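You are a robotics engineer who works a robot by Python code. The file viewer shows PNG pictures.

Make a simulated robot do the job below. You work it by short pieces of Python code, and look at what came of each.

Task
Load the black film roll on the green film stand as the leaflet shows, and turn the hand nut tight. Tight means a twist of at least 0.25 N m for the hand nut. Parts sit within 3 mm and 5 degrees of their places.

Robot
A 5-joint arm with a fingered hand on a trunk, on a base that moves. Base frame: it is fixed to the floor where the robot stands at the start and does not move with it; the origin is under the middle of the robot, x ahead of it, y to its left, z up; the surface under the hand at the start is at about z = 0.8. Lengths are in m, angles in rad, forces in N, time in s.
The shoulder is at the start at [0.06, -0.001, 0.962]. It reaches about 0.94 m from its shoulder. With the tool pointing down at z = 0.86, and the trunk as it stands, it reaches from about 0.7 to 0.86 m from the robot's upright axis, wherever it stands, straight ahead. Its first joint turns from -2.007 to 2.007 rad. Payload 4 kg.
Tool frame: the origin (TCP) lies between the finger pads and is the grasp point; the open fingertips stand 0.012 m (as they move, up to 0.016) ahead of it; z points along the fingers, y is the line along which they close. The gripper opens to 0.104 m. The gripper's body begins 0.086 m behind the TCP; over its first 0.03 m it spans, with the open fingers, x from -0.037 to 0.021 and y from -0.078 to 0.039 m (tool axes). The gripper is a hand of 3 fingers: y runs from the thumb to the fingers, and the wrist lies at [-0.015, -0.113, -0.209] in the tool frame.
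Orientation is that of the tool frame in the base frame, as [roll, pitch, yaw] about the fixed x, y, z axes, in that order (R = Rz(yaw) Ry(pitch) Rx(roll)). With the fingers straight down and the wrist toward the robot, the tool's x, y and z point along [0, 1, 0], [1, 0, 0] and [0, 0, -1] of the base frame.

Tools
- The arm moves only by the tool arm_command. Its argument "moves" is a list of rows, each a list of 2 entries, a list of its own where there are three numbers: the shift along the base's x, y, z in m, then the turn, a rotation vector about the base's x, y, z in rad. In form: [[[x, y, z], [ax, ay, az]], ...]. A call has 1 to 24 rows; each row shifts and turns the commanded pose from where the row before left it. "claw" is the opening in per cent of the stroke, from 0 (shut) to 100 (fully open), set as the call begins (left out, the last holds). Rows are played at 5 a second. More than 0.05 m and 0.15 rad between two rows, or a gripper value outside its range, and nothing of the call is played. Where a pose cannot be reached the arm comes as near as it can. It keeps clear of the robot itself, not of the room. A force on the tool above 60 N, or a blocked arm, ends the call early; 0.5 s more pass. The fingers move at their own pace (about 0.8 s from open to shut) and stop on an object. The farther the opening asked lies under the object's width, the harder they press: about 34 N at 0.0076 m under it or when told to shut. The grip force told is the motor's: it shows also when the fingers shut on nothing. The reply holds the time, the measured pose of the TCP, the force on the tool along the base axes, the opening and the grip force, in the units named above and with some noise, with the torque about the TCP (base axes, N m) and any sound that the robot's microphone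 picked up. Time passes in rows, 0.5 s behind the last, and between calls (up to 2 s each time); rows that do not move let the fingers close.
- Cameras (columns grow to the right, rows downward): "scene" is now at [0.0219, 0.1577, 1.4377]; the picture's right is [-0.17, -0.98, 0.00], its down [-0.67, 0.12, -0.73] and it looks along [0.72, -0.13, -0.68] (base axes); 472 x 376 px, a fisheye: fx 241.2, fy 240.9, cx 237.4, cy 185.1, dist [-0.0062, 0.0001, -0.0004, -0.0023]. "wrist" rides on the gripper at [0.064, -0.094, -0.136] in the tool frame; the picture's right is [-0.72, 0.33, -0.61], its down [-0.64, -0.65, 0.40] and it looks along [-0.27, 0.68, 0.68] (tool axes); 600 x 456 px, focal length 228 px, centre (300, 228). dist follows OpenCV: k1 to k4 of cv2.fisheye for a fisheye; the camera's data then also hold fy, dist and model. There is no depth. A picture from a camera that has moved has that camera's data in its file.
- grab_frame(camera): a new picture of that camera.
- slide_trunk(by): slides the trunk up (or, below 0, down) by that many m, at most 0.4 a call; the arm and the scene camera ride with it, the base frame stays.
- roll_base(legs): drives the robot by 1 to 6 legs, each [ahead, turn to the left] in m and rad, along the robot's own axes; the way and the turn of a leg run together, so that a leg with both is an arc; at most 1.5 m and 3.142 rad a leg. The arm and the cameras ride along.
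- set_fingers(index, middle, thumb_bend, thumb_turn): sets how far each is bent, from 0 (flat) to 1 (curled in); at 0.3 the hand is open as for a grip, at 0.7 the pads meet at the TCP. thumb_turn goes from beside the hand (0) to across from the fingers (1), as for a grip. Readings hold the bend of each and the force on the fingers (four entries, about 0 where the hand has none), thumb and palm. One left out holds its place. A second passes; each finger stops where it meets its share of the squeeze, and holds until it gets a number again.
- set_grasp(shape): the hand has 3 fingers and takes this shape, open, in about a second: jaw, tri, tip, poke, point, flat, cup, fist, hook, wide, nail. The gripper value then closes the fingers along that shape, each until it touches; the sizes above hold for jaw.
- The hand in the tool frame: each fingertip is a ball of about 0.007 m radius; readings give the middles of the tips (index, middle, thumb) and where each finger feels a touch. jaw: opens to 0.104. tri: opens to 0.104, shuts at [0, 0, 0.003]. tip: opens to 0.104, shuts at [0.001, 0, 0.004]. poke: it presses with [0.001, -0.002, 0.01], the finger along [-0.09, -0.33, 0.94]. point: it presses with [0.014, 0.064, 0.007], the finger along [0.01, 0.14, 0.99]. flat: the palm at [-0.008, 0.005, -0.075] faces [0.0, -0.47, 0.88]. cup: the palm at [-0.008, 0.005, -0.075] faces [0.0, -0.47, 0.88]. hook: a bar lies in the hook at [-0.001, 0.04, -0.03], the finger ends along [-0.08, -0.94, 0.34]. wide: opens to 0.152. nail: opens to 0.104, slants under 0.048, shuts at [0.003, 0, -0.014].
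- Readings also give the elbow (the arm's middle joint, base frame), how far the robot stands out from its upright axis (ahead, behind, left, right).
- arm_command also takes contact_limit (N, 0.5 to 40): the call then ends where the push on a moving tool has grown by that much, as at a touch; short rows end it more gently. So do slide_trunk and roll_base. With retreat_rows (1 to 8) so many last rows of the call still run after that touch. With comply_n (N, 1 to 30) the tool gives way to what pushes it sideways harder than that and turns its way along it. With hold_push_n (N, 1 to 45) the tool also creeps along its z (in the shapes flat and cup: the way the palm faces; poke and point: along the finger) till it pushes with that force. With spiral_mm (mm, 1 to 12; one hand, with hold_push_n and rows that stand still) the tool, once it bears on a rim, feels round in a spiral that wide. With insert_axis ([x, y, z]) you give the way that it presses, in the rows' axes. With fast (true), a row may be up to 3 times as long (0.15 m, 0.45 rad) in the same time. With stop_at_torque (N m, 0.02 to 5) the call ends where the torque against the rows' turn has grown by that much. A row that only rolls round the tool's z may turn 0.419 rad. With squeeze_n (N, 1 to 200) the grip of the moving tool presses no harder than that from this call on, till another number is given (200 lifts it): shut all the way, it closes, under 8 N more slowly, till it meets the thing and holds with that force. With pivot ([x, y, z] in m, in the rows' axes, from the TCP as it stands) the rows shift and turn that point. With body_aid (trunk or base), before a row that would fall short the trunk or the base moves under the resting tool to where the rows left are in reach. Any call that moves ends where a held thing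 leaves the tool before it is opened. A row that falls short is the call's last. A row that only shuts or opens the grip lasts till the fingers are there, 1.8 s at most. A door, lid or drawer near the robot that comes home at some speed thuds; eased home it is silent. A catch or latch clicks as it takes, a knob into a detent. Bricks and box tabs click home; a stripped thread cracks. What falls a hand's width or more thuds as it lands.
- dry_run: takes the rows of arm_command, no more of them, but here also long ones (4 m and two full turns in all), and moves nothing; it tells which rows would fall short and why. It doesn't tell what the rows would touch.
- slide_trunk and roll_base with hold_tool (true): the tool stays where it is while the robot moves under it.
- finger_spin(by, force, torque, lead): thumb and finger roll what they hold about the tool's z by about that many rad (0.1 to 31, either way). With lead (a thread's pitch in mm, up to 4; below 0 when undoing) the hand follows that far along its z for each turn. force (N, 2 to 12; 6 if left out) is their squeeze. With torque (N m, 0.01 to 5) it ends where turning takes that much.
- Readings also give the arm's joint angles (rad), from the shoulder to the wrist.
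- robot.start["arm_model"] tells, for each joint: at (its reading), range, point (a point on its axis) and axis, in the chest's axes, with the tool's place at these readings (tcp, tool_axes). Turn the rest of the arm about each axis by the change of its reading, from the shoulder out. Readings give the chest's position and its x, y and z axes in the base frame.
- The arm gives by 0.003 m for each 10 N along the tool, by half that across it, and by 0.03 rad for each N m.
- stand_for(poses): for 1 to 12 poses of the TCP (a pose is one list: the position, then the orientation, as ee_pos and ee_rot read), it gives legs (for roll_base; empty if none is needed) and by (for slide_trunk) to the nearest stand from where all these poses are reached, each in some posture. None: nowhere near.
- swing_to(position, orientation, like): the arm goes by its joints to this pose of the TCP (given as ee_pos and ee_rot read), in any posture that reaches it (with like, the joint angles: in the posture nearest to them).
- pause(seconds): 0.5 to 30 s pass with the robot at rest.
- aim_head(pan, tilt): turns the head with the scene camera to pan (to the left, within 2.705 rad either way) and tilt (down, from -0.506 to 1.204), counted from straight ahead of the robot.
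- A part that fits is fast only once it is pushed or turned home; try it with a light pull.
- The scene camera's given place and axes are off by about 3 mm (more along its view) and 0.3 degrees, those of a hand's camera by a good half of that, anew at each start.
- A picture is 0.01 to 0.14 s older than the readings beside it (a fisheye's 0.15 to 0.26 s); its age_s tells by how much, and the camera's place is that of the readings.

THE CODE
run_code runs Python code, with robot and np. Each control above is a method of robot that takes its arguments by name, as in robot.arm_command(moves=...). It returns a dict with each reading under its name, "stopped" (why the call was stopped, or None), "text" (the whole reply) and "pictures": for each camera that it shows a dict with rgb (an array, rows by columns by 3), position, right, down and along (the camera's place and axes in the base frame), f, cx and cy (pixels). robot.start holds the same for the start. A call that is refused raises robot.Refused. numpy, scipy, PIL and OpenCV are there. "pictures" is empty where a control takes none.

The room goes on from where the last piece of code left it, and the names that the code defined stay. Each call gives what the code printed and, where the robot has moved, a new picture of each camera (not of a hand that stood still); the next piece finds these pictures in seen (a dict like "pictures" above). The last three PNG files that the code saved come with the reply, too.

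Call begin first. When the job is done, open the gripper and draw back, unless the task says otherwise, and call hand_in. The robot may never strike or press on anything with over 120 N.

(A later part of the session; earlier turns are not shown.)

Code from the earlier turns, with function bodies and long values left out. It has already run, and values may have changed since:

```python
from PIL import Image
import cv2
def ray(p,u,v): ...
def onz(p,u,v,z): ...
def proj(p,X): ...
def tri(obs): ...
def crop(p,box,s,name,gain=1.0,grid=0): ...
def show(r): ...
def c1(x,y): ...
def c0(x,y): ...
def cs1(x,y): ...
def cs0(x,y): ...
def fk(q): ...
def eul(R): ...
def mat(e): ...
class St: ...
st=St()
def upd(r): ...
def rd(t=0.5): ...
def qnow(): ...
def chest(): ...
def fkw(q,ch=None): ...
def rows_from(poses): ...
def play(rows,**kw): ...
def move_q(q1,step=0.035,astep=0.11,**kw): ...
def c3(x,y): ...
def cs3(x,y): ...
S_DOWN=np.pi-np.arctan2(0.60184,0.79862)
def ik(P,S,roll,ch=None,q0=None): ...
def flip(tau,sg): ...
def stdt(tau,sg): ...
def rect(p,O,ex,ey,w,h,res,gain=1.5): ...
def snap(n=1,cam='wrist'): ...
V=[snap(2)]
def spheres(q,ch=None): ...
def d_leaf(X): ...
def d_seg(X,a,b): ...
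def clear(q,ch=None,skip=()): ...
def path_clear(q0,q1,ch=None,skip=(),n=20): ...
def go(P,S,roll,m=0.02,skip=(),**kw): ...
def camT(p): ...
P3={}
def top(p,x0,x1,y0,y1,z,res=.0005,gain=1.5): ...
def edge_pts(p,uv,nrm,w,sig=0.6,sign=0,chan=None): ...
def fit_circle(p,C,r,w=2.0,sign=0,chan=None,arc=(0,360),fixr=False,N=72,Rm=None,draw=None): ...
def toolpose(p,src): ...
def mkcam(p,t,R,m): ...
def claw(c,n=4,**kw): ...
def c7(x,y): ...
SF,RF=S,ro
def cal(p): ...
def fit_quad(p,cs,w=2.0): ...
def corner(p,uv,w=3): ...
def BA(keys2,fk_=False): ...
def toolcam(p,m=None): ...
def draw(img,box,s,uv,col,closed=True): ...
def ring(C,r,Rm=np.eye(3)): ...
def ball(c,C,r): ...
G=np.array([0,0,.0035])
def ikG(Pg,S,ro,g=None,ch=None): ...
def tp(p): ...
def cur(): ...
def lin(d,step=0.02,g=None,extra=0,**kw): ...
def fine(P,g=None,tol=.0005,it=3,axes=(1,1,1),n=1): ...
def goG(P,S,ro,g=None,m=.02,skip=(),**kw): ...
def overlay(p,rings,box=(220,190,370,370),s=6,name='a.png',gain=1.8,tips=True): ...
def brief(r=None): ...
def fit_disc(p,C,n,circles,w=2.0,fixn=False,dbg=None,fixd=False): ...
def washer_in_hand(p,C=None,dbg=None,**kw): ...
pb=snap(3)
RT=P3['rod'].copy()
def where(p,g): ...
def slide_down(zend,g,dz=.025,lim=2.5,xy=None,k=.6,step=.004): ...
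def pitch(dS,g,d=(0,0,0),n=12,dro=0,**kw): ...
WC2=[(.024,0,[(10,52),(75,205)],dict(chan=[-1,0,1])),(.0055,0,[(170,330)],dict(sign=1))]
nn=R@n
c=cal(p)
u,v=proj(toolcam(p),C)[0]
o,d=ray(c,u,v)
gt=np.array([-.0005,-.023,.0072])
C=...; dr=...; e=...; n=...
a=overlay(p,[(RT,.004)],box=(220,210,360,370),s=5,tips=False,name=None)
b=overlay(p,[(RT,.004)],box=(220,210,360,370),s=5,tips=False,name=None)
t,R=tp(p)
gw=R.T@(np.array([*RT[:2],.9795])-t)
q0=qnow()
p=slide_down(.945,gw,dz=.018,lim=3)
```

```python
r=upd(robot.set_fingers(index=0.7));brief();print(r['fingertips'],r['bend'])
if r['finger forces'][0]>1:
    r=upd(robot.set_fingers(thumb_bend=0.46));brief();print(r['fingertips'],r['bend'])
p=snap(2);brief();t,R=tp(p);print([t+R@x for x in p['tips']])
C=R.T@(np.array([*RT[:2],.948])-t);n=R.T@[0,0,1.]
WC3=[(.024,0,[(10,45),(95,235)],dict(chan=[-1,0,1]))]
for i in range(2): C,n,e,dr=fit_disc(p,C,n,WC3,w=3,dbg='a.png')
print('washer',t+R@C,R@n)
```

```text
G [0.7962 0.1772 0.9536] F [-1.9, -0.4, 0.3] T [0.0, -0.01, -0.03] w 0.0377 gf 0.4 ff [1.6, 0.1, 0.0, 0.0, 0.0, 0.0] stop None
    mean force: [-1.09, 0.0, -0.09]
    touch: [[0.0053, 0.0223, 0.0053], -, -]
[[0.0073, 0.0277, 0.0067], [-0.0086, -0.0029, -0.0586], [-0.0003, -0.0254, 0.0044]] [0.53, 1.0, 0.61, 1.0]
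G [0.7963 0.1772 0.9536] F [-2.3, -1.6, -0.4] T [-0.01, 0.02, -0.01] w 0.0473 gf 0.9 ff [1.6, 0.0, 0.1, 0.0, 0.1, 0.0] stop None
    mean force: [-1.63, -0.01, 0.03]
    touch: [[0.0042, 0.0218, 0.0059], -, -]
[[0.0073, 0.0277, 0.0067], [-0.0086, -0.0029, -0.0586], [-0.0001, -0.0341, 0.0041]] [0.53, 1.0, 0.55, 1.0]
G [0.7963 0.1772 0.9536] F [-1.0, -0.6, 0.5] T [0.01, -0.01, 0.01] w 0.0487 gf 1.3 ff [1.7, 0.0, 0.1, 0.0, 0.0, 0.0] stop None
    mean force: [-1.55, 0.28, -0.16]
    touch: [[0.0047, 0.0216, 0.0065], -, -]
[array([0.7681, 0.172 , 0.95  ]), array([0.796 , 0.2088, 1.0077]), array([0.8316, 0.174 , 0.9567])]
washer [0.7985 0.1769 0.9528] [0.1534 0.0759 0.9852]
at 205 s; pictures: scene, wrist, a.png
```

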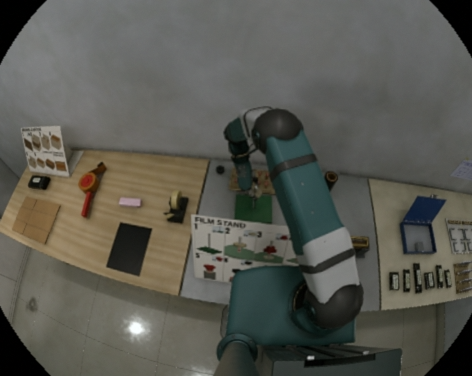

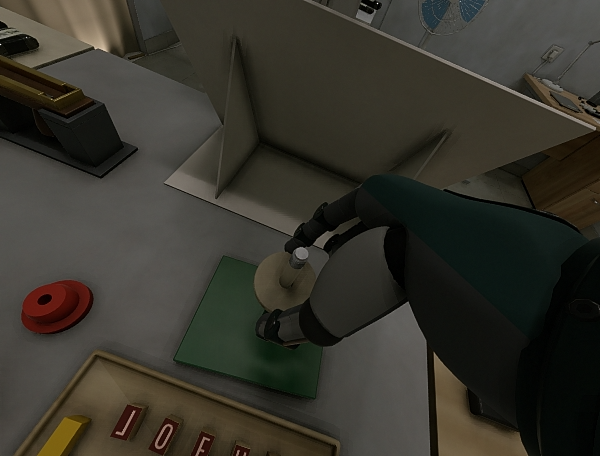

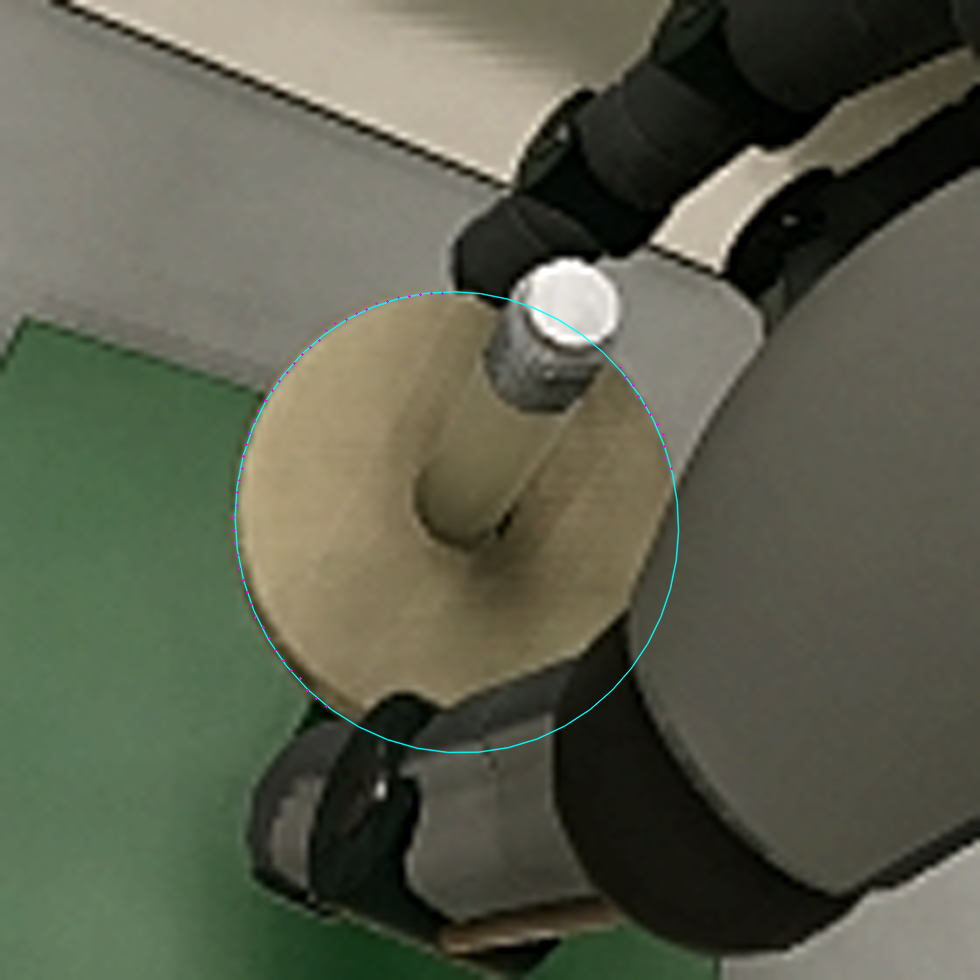

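```python
gi=np.array([.0047,.022,.006])
r=pitch(.30,gi,n=22,d=(0.0005,0,-.0005));brief()
p=snap(2);t,R=tp(p);print([t+R@x for x in p['tips']])
def washer_on_rod(p,z,nn=(0,0,1.),dbg=None):
    t,R=tp(p);C=R.T@(np.array([*RT[:2],z])-t);n=R.T@np.array(nn)
    for i in range(2): C,n,e,dr=fit_disc(p,C,n,[(.024,0,[(10,42),(100,215)],dict(chan=[-1,0,1]))],w=3,dbg=dbg)
    X=t+R@C;o=cal(p)['position'];d=X-o;k=((RT[:2]-o[:2])@d[:2])/(d[:2]@d[:2])
    print('washer',X,R@n,'on axis',o+k*d)
washer_on_rod(p,.949,dbg='b.png')
a=overlay(p,[(RT,.004)],box=(220,210,360,370),s=5,tips=False,name=None)
r=upd(robot.set_fingers(thumb_bend=0.66));brief()
rd(1);p=snap(2);t,R=tp(p);print([t+R@x for x in p['tips']]);brief()
washer_on_rod(p,.949)
b=overlay(p,[(RT,.004)],box=(220,210,360,370),s=5,tips=False,name=None)
Image.fromarray(np.hstack([a,b])).save('a.png')
```

```text
G [0.7962 0.176  0.9459] F [-1.8, -1.1, -0.4] T [0.01, 0.02, 0.0] w 0.0519 gf 0.8 ff [1.4, 0.1, 0.1, 0.0, 0.0, 0.1] stop None
    touch: [[0.0068, 0.0218, 0.0054], -, -]
[array([0.7677, 0.1716, 0.9512]), array([0.8094, 0.2147, 0.9943]), array([0.8345, 0.1741, 0.942 ])]
washer [0.8065 0.1795 0.959 ] [0.1221 0.1733 0.9773] on axis [0.7954 0.1793 0.9446]
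G [0.7966 0.1761 0.9459] F [0.4, 0.3, 0.1] T [-0.01, -0.02, -0.01] w 0.044 gf 2.1 ff [2.2, 0.0, 0.0, 0.1, 2.5, 0.0] stop None
    mean force: [-0.7, -0.12, 0.08]
    touch: [[0.0051, 0.0224, 0.0047], -, [-0.0008, -0.0241, 0.0055]]
[array([0.7678, 0.1718, 0.9508]), array([0.8096, 0.2149, 0.9939]), array([0.8254, 0.1747, 0.9412])]
G [0.7963 0.1762 0.9455] F [0.0, -0.4, -0.3] T [0.02, -0.01, -0.01] w 0.0434 gf 2.1 ff [2.3, 0.0, 0.0, 0.1, 2.6, 0.0] stop None
    mean force: [0.12, -0.44, -0.09]
    touch: [[0.0062, 0.0233, 0.0047], -, [-0.0014, -0.0245, 0.0046]]
washer [0.8308 0.1862 0.9909] [-0.1     0.133   0.9861] on axis [0.7962 0.1886 0.9469]
at 213 s; pictures: scene, wrist, b.png, a.png
```

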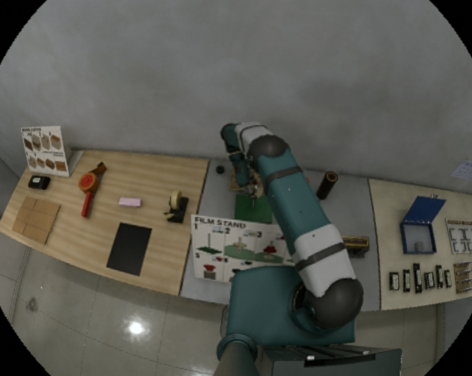

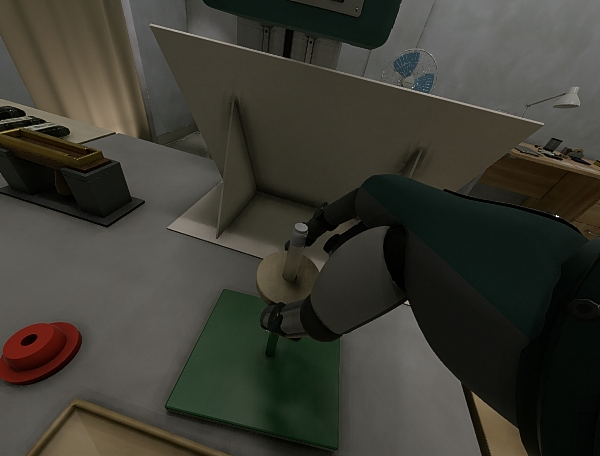

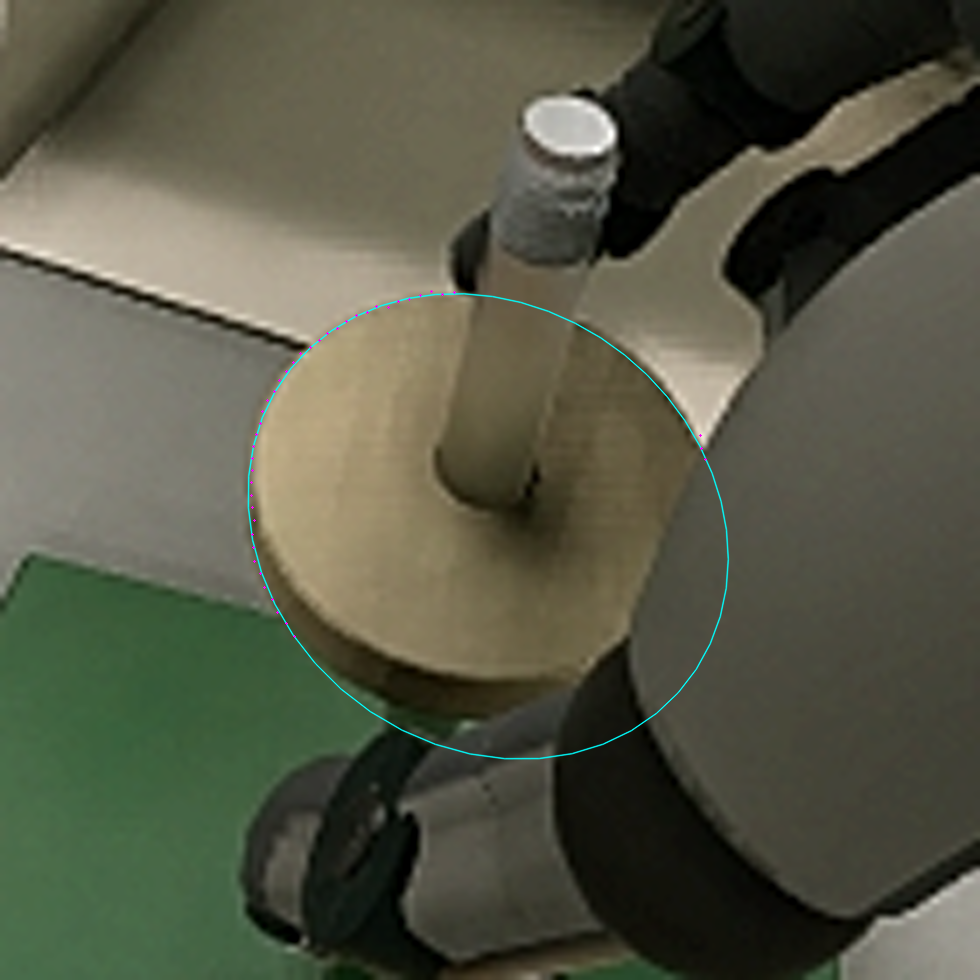

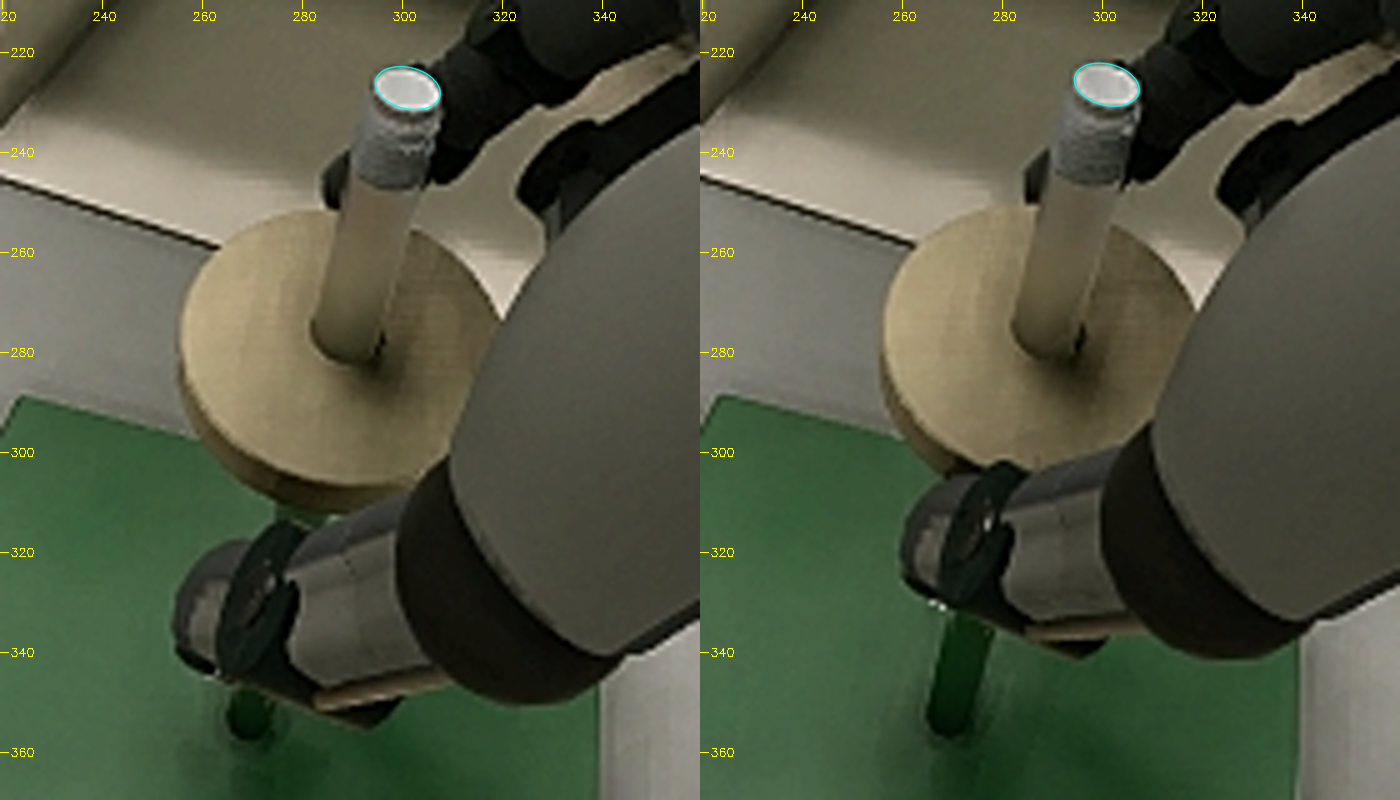

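```python
t,R=tp(p);gc=R.T@(np.array([*RT[:2],.946])-t)
r=pitch(-.14,gc,n=12);brief()
p=snap(1);t,R=tp(p);print([t+R@x for x in p['tips']],qnow()[1:4].sum()-SF)
gw=R.T@(np.array([*RT[:2],.943])-t)
a=overlay(p,[],box=(220,190,370,370),s=5,tips=False,name=None)
def slide_down(zend,g,dz=.025,lim=2.5,xy=None,k=.6,step=.004):
    xy=RT[:2] if xy is None else xy
    while True:
        p=snap(1);X=where(p,g);e=xy-X[:2];r=st.r
        print(X.round(4),'F',r.get('mean force'),'ff',r['finger forces'],'w',r['grip_width'],r.get('touch'))
        d=min(dz,X[2]-zend)
        if d<.001: return p
        if r['finger forces'][4]<.4 or max(r['finger forces'][:2])<.4: print('grip weak');return p
        e=np.clip(e*k,-.001,.001)
        r=lin([e[0],e[1],-d],step=step,g=g,contact_limit=lim)
        if r['stopped']: brief();return snap(1)
p=slide_down(.87,gw,dz=.02,lim=3)
b=overlay(p,[],box=(220,190,370,370),s=5,tips=False,name=None)
Image.fromarray(np.hstack([a,b])).save('a.png')
```

```text
G [0.7965 0.1769 0.9457] F [-1.0, -0.6, 0.5] T [0.0, 0.01, -0.01] w 0.0437 gf 2.3 ff [2.3, 0.0, 0.0, 0.1, 2.1, 0.0] stop None
    touch: [[0.0062, 0.0228, 0.0047], -, [-0.0016, -0.0227, 0.005]]
[array([0.7679, 0.1718, 0.9467]), array([0.8037, 0.2122, 0.9971]), array([0.8262, 0.1752, 0.9445])] 0.014349230612800135
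[0.7954 0.177  0.943 ] F [-0.11, -0.41, 0.2] ff [2.2, 0.0, 0.1, 0.1, 2.3, 0.0] w 0.0437 [[0.0059, 0.0234, 0.005], None, [-0.0006, -0.0224, 0.0051]]
[0.7955 0.1775 0.9226] F [-0.42, -1.26, 0.29] ff [2.3, 0.0, 0.0, 0.0, 2.2, 0.0] w 0.0437 [[0.0058, 0.0233, 0.0045], None, [-0.0006, -0.0232, 0.0049]]
[0.7957 0.1767 0.9027] F [0.13, -0.9, 0.06] ff [2.2, 0.0, 0.1, 0.0, 2.3, 0.1] w 0.0437 [[0.0058, 0.0226, 0.0051], None, [-0.0014, -0.0234, 0.0053]]
[0.7957 0.177  0.8842] F [-0.67, -1.08, 0.17] ff [2.3, 0.0, 0.1, 0.0, 2.1, 0.0] w 0.0437 [[0.0077, 0.0237, 0.0051], None, [-0.0012, -0.0228, 0.0053]]
[0.794  0.1778 0.8706] F [1.41, -1.64, 0.86] ff [1.6, 0.0, 0.1, 0.0, 3.1, 0.0] w 0.0434 [[0.0058, 0.0221, 0.0051], None, [-0.0017, -0.0252, 0.0046]]
at 225 s; pictures: scene, wrist, a.png
```

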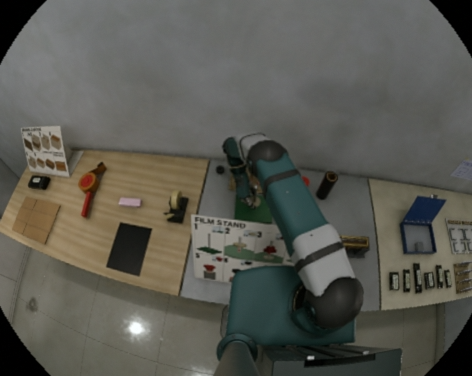

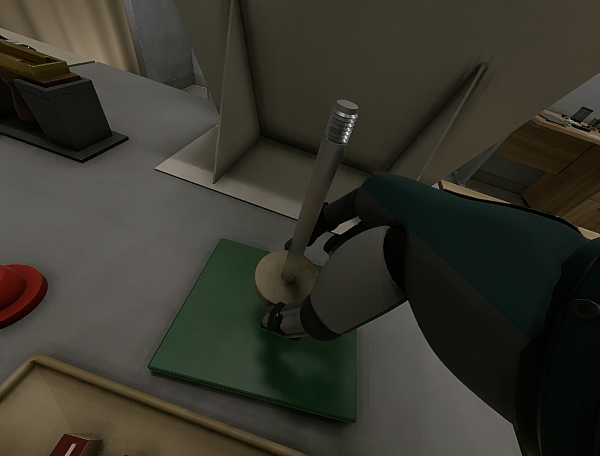

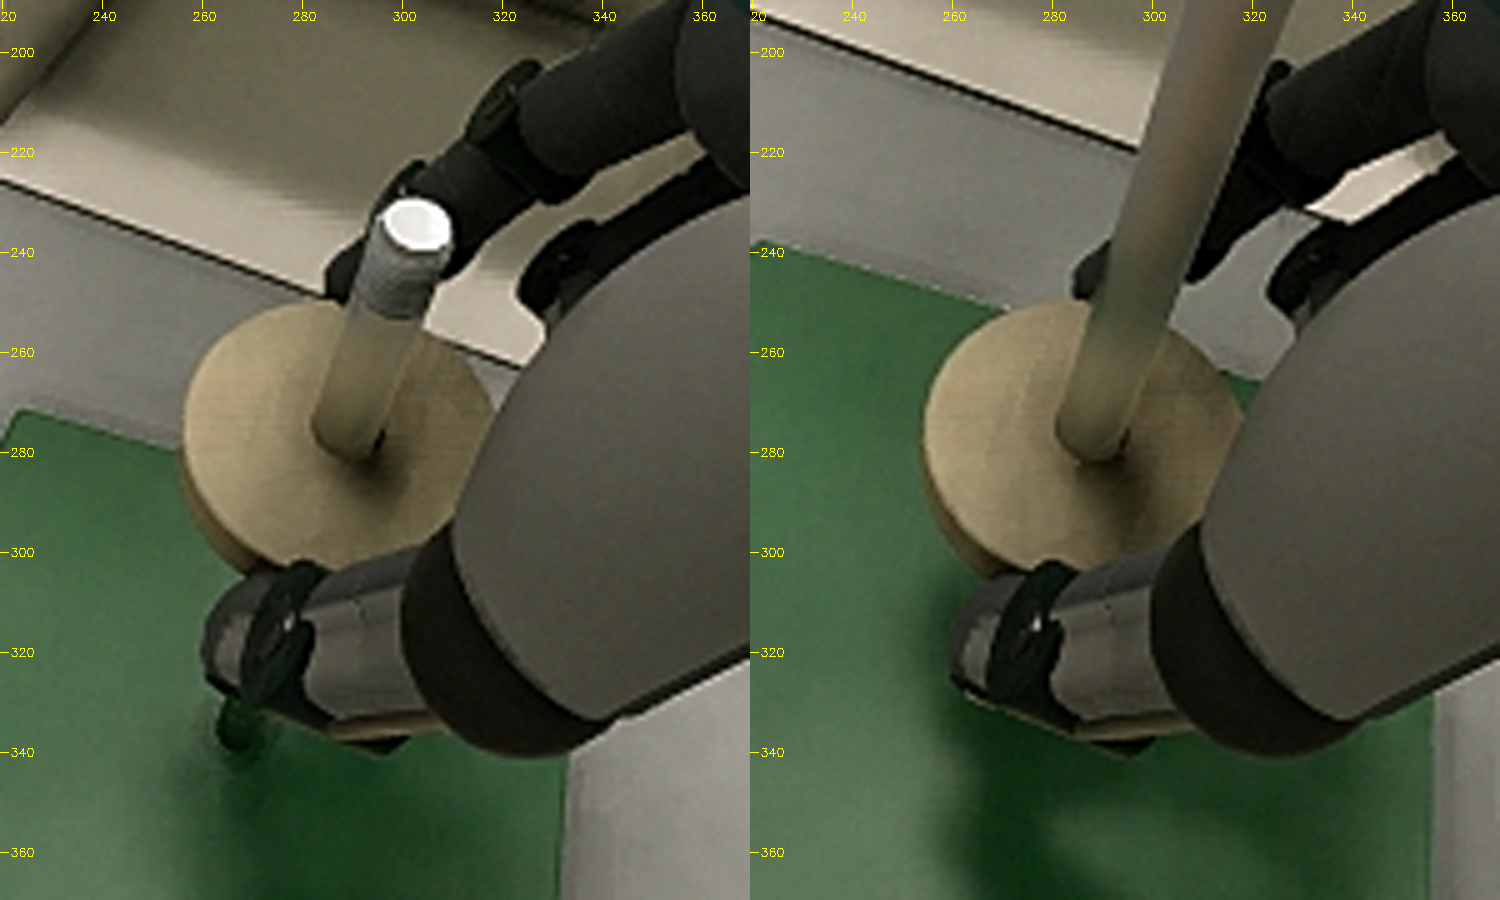

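```python
xy=RT[:2]+[0,-.001]
p=slide_down(.828,gw,dz=.015,lim=3,xy=xy)
r=lin([0,0,-.012],step=.001,contact_limit=2);brief()
p=snap(2);print(where(p,gw));t,R=tp(p);print([t+R@x for x in p['tips']])
overlay(p,[],box=(220,190,370,370),s=5,tips=False);
```

```text
[0.794  0.1778 0.8706] F [1.55, -0.77, 0.32] ff [1.6, 0.1, 0.0, 0.0, 3.1, 0.0] w 0.0434 [[0.0056, 0.0216, 0.0052], None, [-0.0004, -0.0241, 0.0049]]
[0.7958 0.1763 0.8552] F [-0.73, 0.5, -0.2] ff [2.5, 0.1, 0.1, 0.1, 2.0, 0.1] w 0.0438 [[0.006, 0.0238, 0.005], None, [-0.0009, -0.0224, 0.0047]]
[0.7961 0.1757 0.8398] F [-0.1, 0.19, -0.56] ff [2.3, 0.0, 0.0, 0.0, 2.3, 0.1] w 0.0434 [[0.0056, 0.023, 0.0057], None, [-0.0012, -0.0227, 0.0048]]
[0.7961 0.1752 0.828 ] F [-0.09, 0.05, -0.16] ff [2.2, 0.0, 0.0, 0.1, 2.4, 0.0] w 0.0434 [[0.0057, 0.0233, 0.0046], None, [-0.0009, -0.0228, 0.0051]]
STOPPED stopped in row 7: the force on the tool changed by as much as was asked; the commanded pose now lies on the row's line, as far along as the tool got
G [0.7971 0.1764 0.8254] F [0.2, -0.7, -0.3] T [0.01, -0.07, -0.03] w 0.0434 gf 2.5 ff [2.5, 0.0, 0.2, 0.0, 3.1, 0.1] stop stopped in row 7: the force on the tool changed by as much as was asked; the commanded pose now lies on the row's line, as far along as the tool got
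    touch: [[0.0053, 0.0229, 0.0056], -, [-0.0018, -0.0247, 0.0073]]
[0.7963 0.1759 0.8231]
[array([0.767 , 0.1717, 0.8268]), array([0.8048, 0.2111, 0.8772]), array([0.8271, 0.1731, 0.8241])]
at 233 s; pictures: scene, wrist, a.png
```

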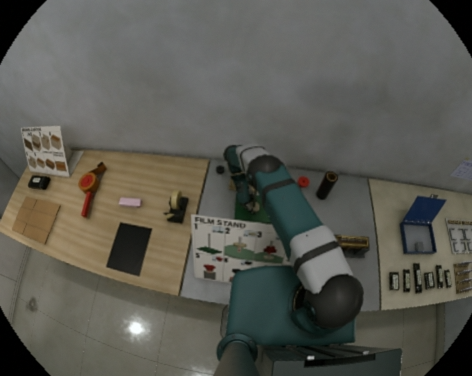

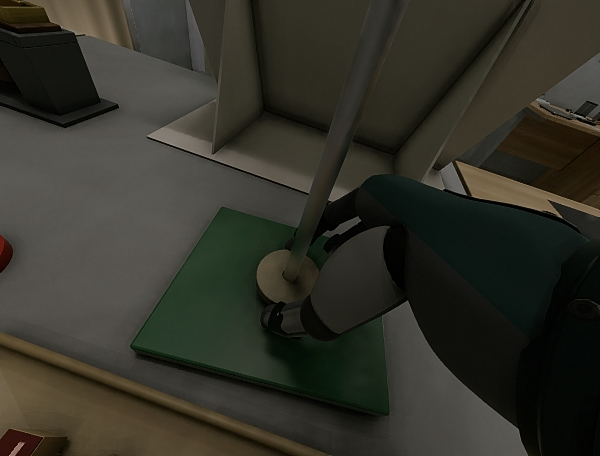

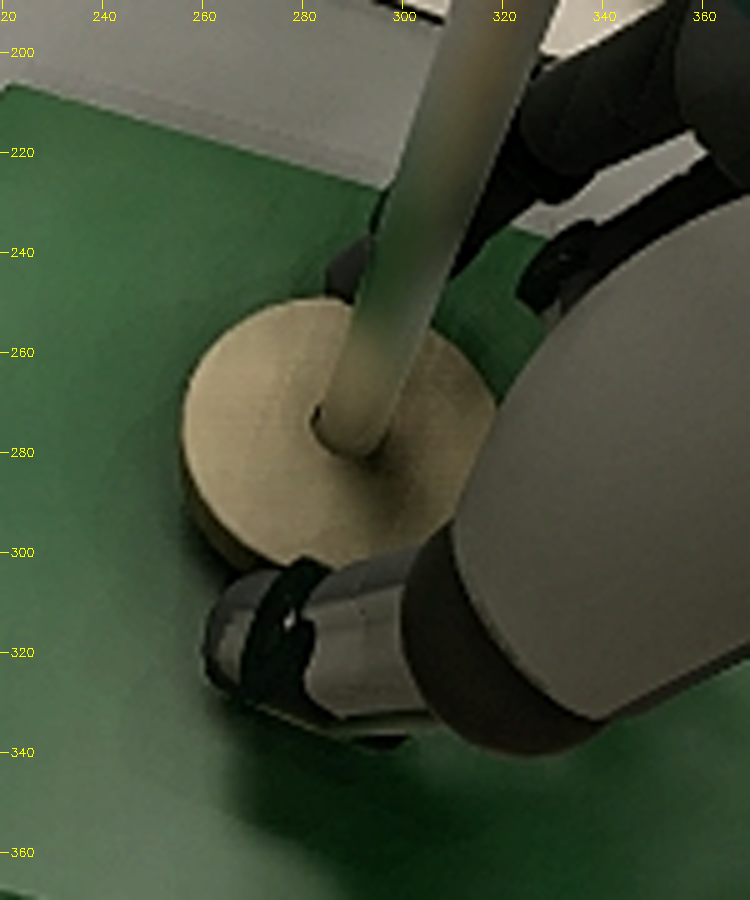

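```python
lin([0,0,.001])
r=claw(66,n=6);brief();print(r['shape'],r['fingertips'])
p1=snap(2)
t,R=tp(p1);lin(-R[:,2]*.04,step=.008,contact_limit=4);brief()
lin([0,.04,.05],step=.015,contact_limit=4);brief()
p=snap(3)
c=cal(p);print(fit_circle(c,[*RT[:2],.823],.024,3,chan=[-1,.5,0]))
Image.fromarray(np.hstack([overlay(p1,[],box=(200,190,370,370),s=4,tips=False,name=None),overlay(p,[([*RT[:2],.823],.024)],box=(140,210,310,390),s=4,tips=False,name=None)])).save('a.png')
```

```text
G [0.7963 0.1764 0.8269] F [-0.8, 0.0, 0.7] T [0.01, 0.0, 0.01] w 0.0701 gf 0.1 ff [0.1, 0.1, 0.0, 0.0, 0.1, 0.1] stop None
    mean force: [0.16, 0.08, -0.19]
tip [[-0.0005, 0.0411, 0.0045], [-0.0091, -0.0043, -0.0462], [-0.0002, -0.043, 0.0031]]
G [0.7997 0.1934 0.8631] F [0.4, 0.3, 0.2] T [-0.02, 0.02, 0.0] w 0.0701 gf 0.1 ff [0.0, 0.0, 0.1, 0.0, 0.0, 0.1] stop None
G [0.8006 0.2337 0.9132] F [0.3, 0.0, -0.7] T [0.0, -0.04, 0.0] w 0.0701 gf 0.0 ff [0.0, 0.1, 0.0, 0.0, 0.0, 0.0] stop None
(array([0.7959, 0.1761, 0.823 ]), np.float64(0.0239504148278085), np.float64(0.042242065518007216), np.float64(0.9305555555555556))
at 242 s; pictures: scene, wrist, a.png
```

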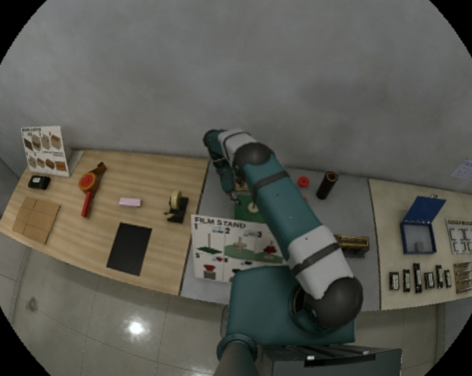

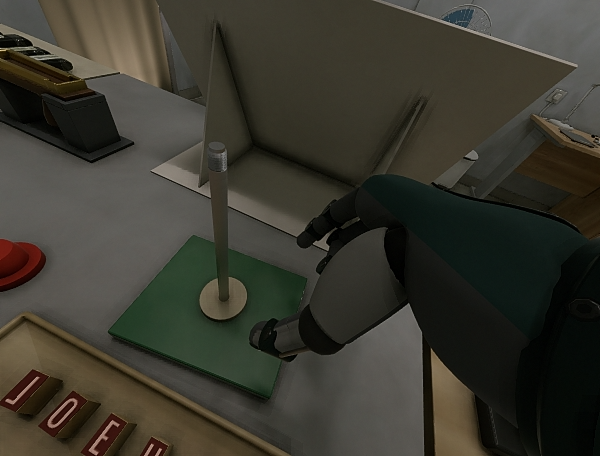

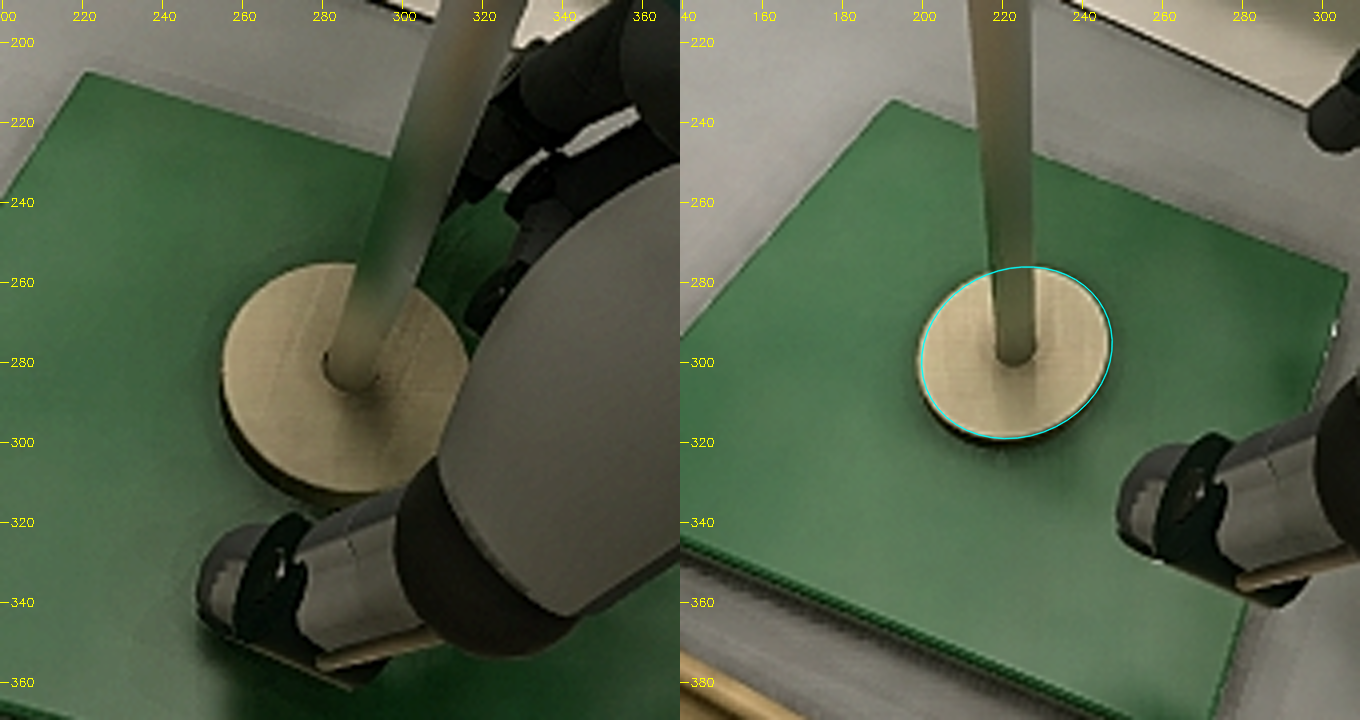

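```python
goG([.79,.25,1.08],SF,RF,skip=())
goG([.76,.12,1.2],SF-.1,RF)
goG([.78,.05,1.22],S_DOWN+.5,-1.2)
upd(robot.set_grasp(shape='tri'));claw(60,n=2)
goG([.82,-.03,1.08],S_DOWN,0)
A=P3['coneA'].copy()
for P in [(*A[:2],.818),(.803,-.02,.818)]:
    q,ok=ikG(P,S_DOWN,0);print(ok,q,clear(q));q,ok=ikG(P,SF,RF);print(ok,q,clear(q))
goG([.80,-.07,.93],S_DOWN-.0,0)
pA=snap(3);brief()
c=cal(pA);u,v=proj(c,A)[0].astype(int)
overlay(pA,[(A,.005),(A,.0158),([*A[:2],.8095],.027)],box=(u-45,v-40,u+45,v+50),s=10,tips=False);
```

```text
True [ 0.1391  1.1521  1.9716 -0.628   0.    ] {'leaf': (0.068, 'fore'), 'wall': (0.101, 'h10'), 'table': (0.029, 'h10'), 'rod': (0.105, 'h6'), 'roll': (0.037, 'h5')}
True [ 0.0341  1.7716  0.4199  1.7291 -2.4391] {'leaf': (0.057, 'up'), 'wall': (-0.032, 'fore'), 'table': (0.026, 'h10'), 'rod': (0.143, 'h5'), 'roll': (0.014, 'h6')}
True [ 0.1167  1.1439  2.1134 -0.7615  0.    ] {'leaf': (0.028, 'fore'), 'wall': (0.148, 'h10'), 'table': (0.029, 'h10'), 'rod': (0.109, 'h6'), 'roll': (0.068, 'h5')}
True [ 0.0001  1.5259  0.9589  1.4358 -2.4391] {'leaf': (0.123, 'up'), 'wall': (0.017, 'fore'), 'table': (0.026, 'h10'), 'rod': (0.119, 'h5'), 'roll': (0.02, 'h6')}
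G [ 0.799  -0.0703  0.9286] F [-0.5, 0.3, 0.8] T [0.0, 0.04, 0.0] w 0.0626 gf 0.0 ff [0.0, 0.1, 0.0, 0.1, 0.1, 0.1] stop None
    mean force: [0.09, 0.07, 0.28]
at 256 s; pictures: scene, wrist, a.png
```

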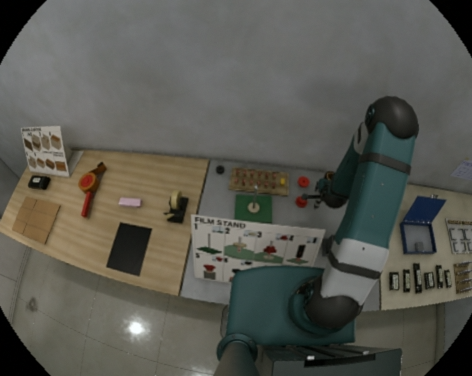

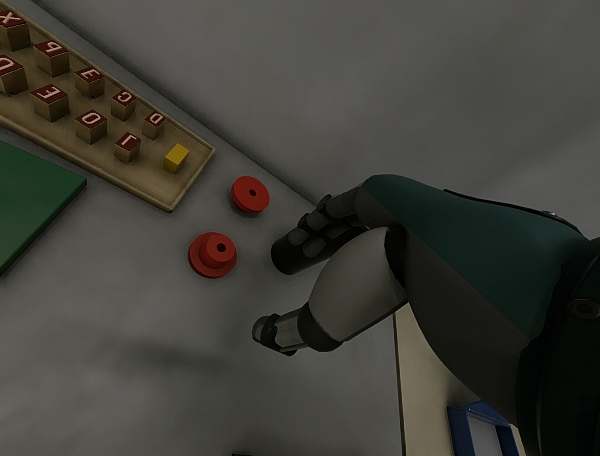

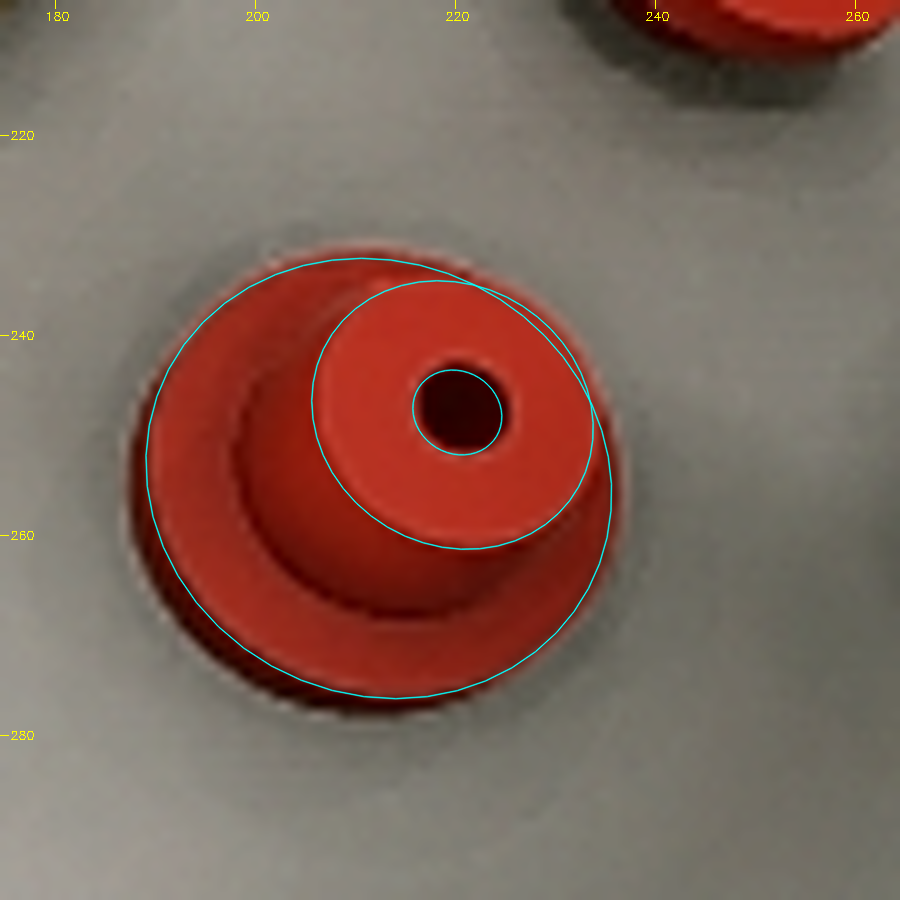

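```python
tl=[];tl2=[]
for p in (pA,V[9],pb,V[2]):
    c=cal(p);u,v=proj(c,A-[0,0,.012])[0].astype(int);box=(u-32,v-30,u+32,v+30)
    g=p['rgb'][box[1]:box[3],box[0]:box[2],0].astype(float);g=cv2.resize(g,None,fx=6,fy=6,interpolation=cv2.INTER_CUBIC)
    lo,hi=np.percentile(g,[1,99.5]);g=np.clip((g-lo)/(hi-lo),0,1);im=(np.dstack([g]*3)*255).astype(np.uint8);tl2.append(im.copy())
    for z,r_ in ((.8005,.0275),(.8095,.0275),(.8095,.019),(.8195,.019),(.8305,.0158)): draw(im,box,6,proj(c,ring([*A[:2],z],r_)),(0,255,255))
    tl.append(im)
Image.fromarray(np.vstack([np.hstack(tl2),np.hstack(tl)])).save('a.png')
```

```text
at 256 s; pictures: a.png
```

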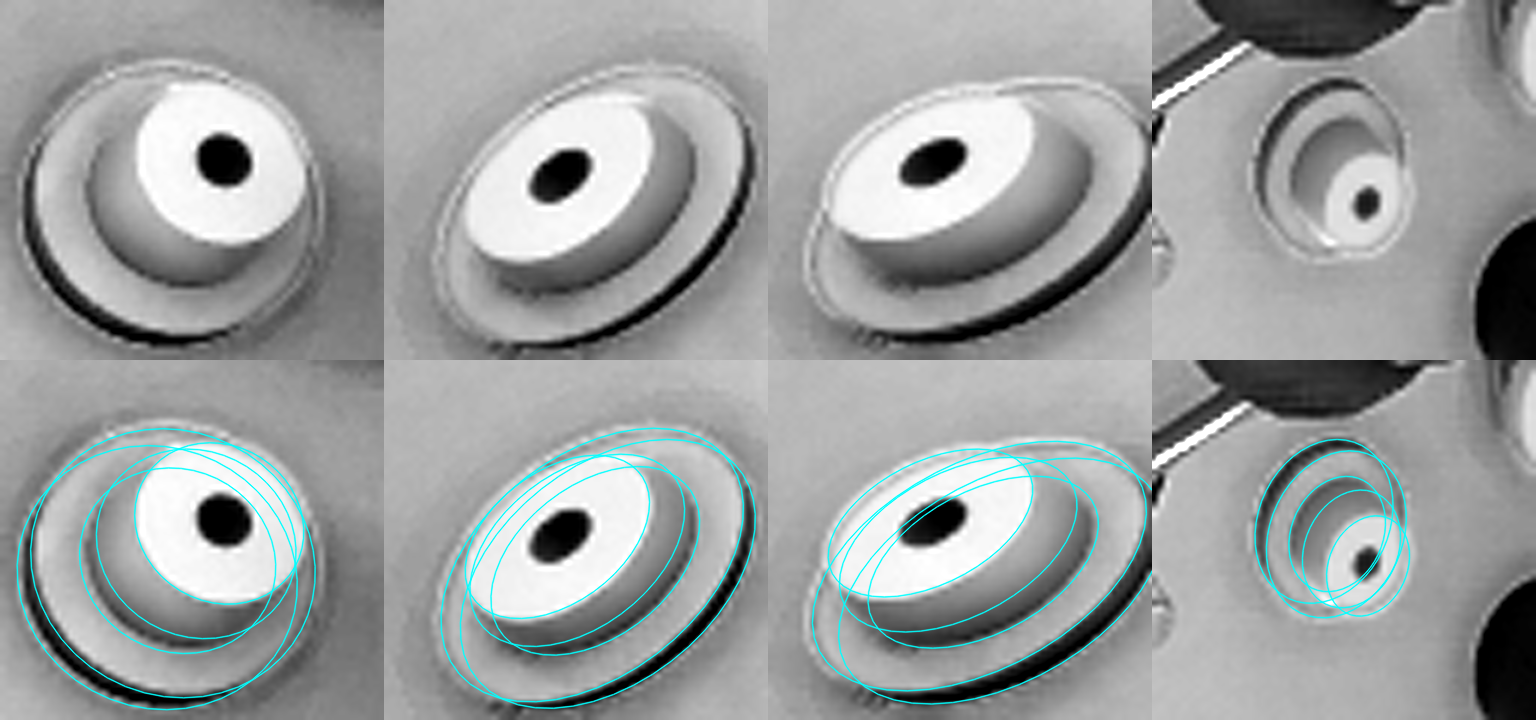

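```python
r=claw(48,n=2,squeeze_n=8);print(r['grip_width'])
goG(A+[0,0,.04],S_DOWN,0,m=.015)
p=fine(A+[0,0,.015],tol=.001,it=1)
r=lin([0,0,-.022],step=.004,contact_limit=3);brief()
p=fine(A,axes=(1,1,0),tol=.001,it=1)
r=lin([0,0,-.010],step=.001,contact_limit=2);brief()
p=snap(2);print(where(p,G))
overlay(p,[(A,.005),(A,.0158)],s=5);
```

```text
0.0487
fine err [0.6212 0.2024 0.0571]
G [ 0.8497 -0.0375  0.8227] F [-0.3, 0.3, -0.6] T [-0.05, -0.02, -0.01] w 0.0491 gf 0.1 ff [0.1, 0.0, 0.0, 0.0, 0.1, 0.0] stop None
fine err [-0.0292  0.193   0.    ]
G [ 0.8511 -0.0366  0.8133] F [0.0, -0.9, -0.9] T [0.01, -0.02, 0.03] w 0.0492 gf 0.0 ff [0.1, 0.0, 0.0, 0.0, 0.3, 0.0] stop None
[ 0.851  -0.0365  0.8135]
at 265 s; pictures: scene, wrist, a.png
```

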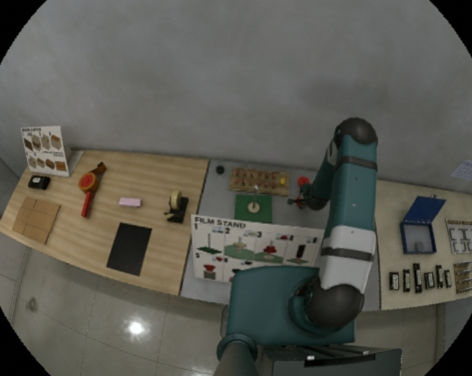

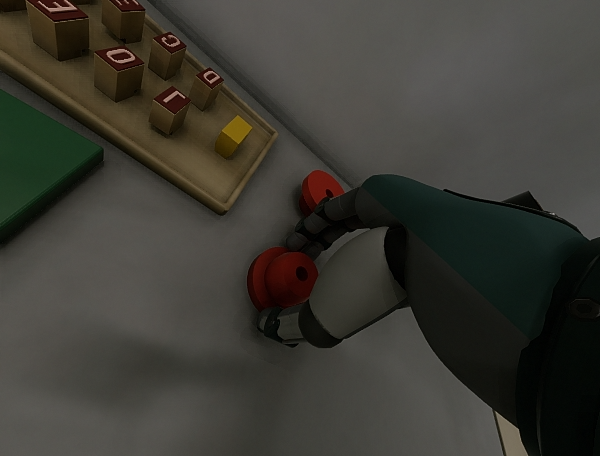

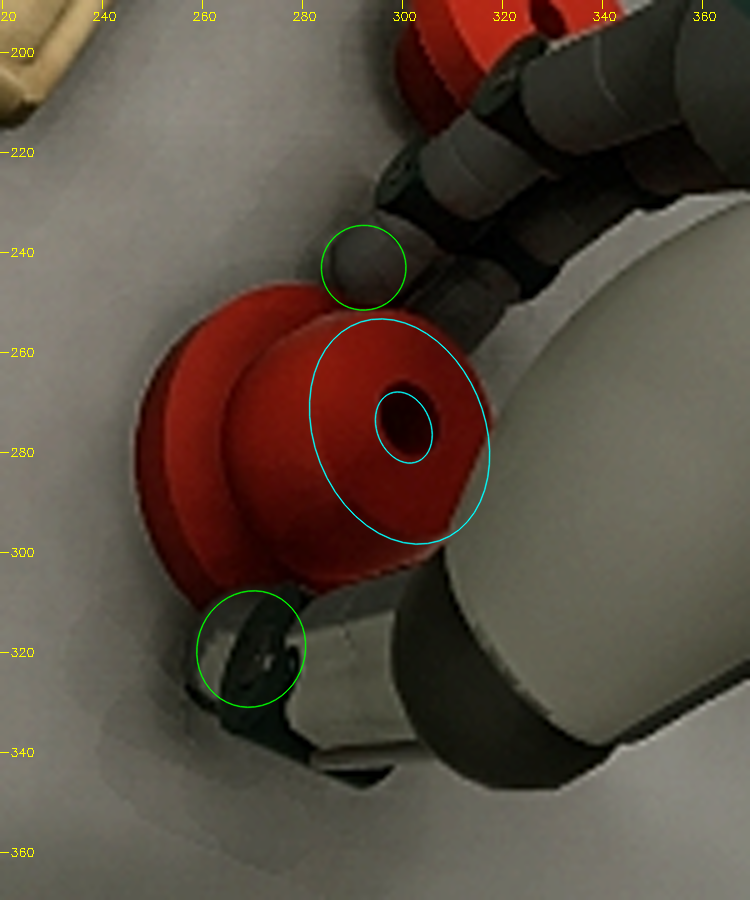

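```python
lin([-.0005,0,.0052],step=.003);brief()
r=claw(0,n=8,squeeze_n=8);brief();print(r['fingertips'])
lin([0,0,.008],step=.003);brief()
p1=snap(2)
RG=np.array([.800,.015])
q,ok=ikG([*RG,.819],S_DOWN,0);print(clear(q));q,ok=ikG([*RG,.819],SF,RF);print(clear(q))
overlay(p1,[],s=5);
```

```text
G [ 0.85   -0.0366  0.8193] F [0.4, 0.4, 0.7] T [-0.01, 0.02, 0.04] w 0.0492 gf 0.0 ff [0.0, 0.0, 0.0, 0.0, 0.0, 0.1] stop None
G [ 0.8501 -0.0366  0.8189] F [0.0, 0.0, 0.5] T [0.01, -0.03, 0.0] w 0.0293 gf 8.4 ff [3.9, 3.7, 0.1, 0.1, 7.3, 0.1] stop None
    mean force: [-0.02, 0.11, 0.05]
    touch: [[0.0077, 0.0167, 0.0044], [-0.0079, 0.0165, 0.0039], [-0.0008, -0.0185, 0.0027]]
[[0.0085, 0.0214, 0.0046], [-0.0079, 0.0211, 0.0039], [0.0, -0.0241, 0.0033]]
G [ 0.8503 -0.037   0.8262] F [0.2, -0.3, 0.2] T [0.0, 0.02, 0.05] w 0.0293 gf 8.5 ff [4.0, 3.9, 0.0, 0.0, 7.4, 0.0] stop None
    touch: [[0.0071, 0.0158, 0.0045], [-0.0083, 0.0168, 0.0047], [-0.0006, -0.0188, 0.003]]
{'leaf': (0.025, 'fore'), 'wall': (0.153, 'h10'), 'table': (0.03, 'h10'), 'rod': (0.093, 'h6'), 'roll': (0.103, 'h5')}
{'leaf': (0.127, 'up'), 'wall': (0.026, 'fore'), 'table': (0.027, 'h10'), 'rod': (0.083, 'h4'), 'roll': (0.06, 'h6')}
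at 270 s; pictures: scene, wrist, a.png
```

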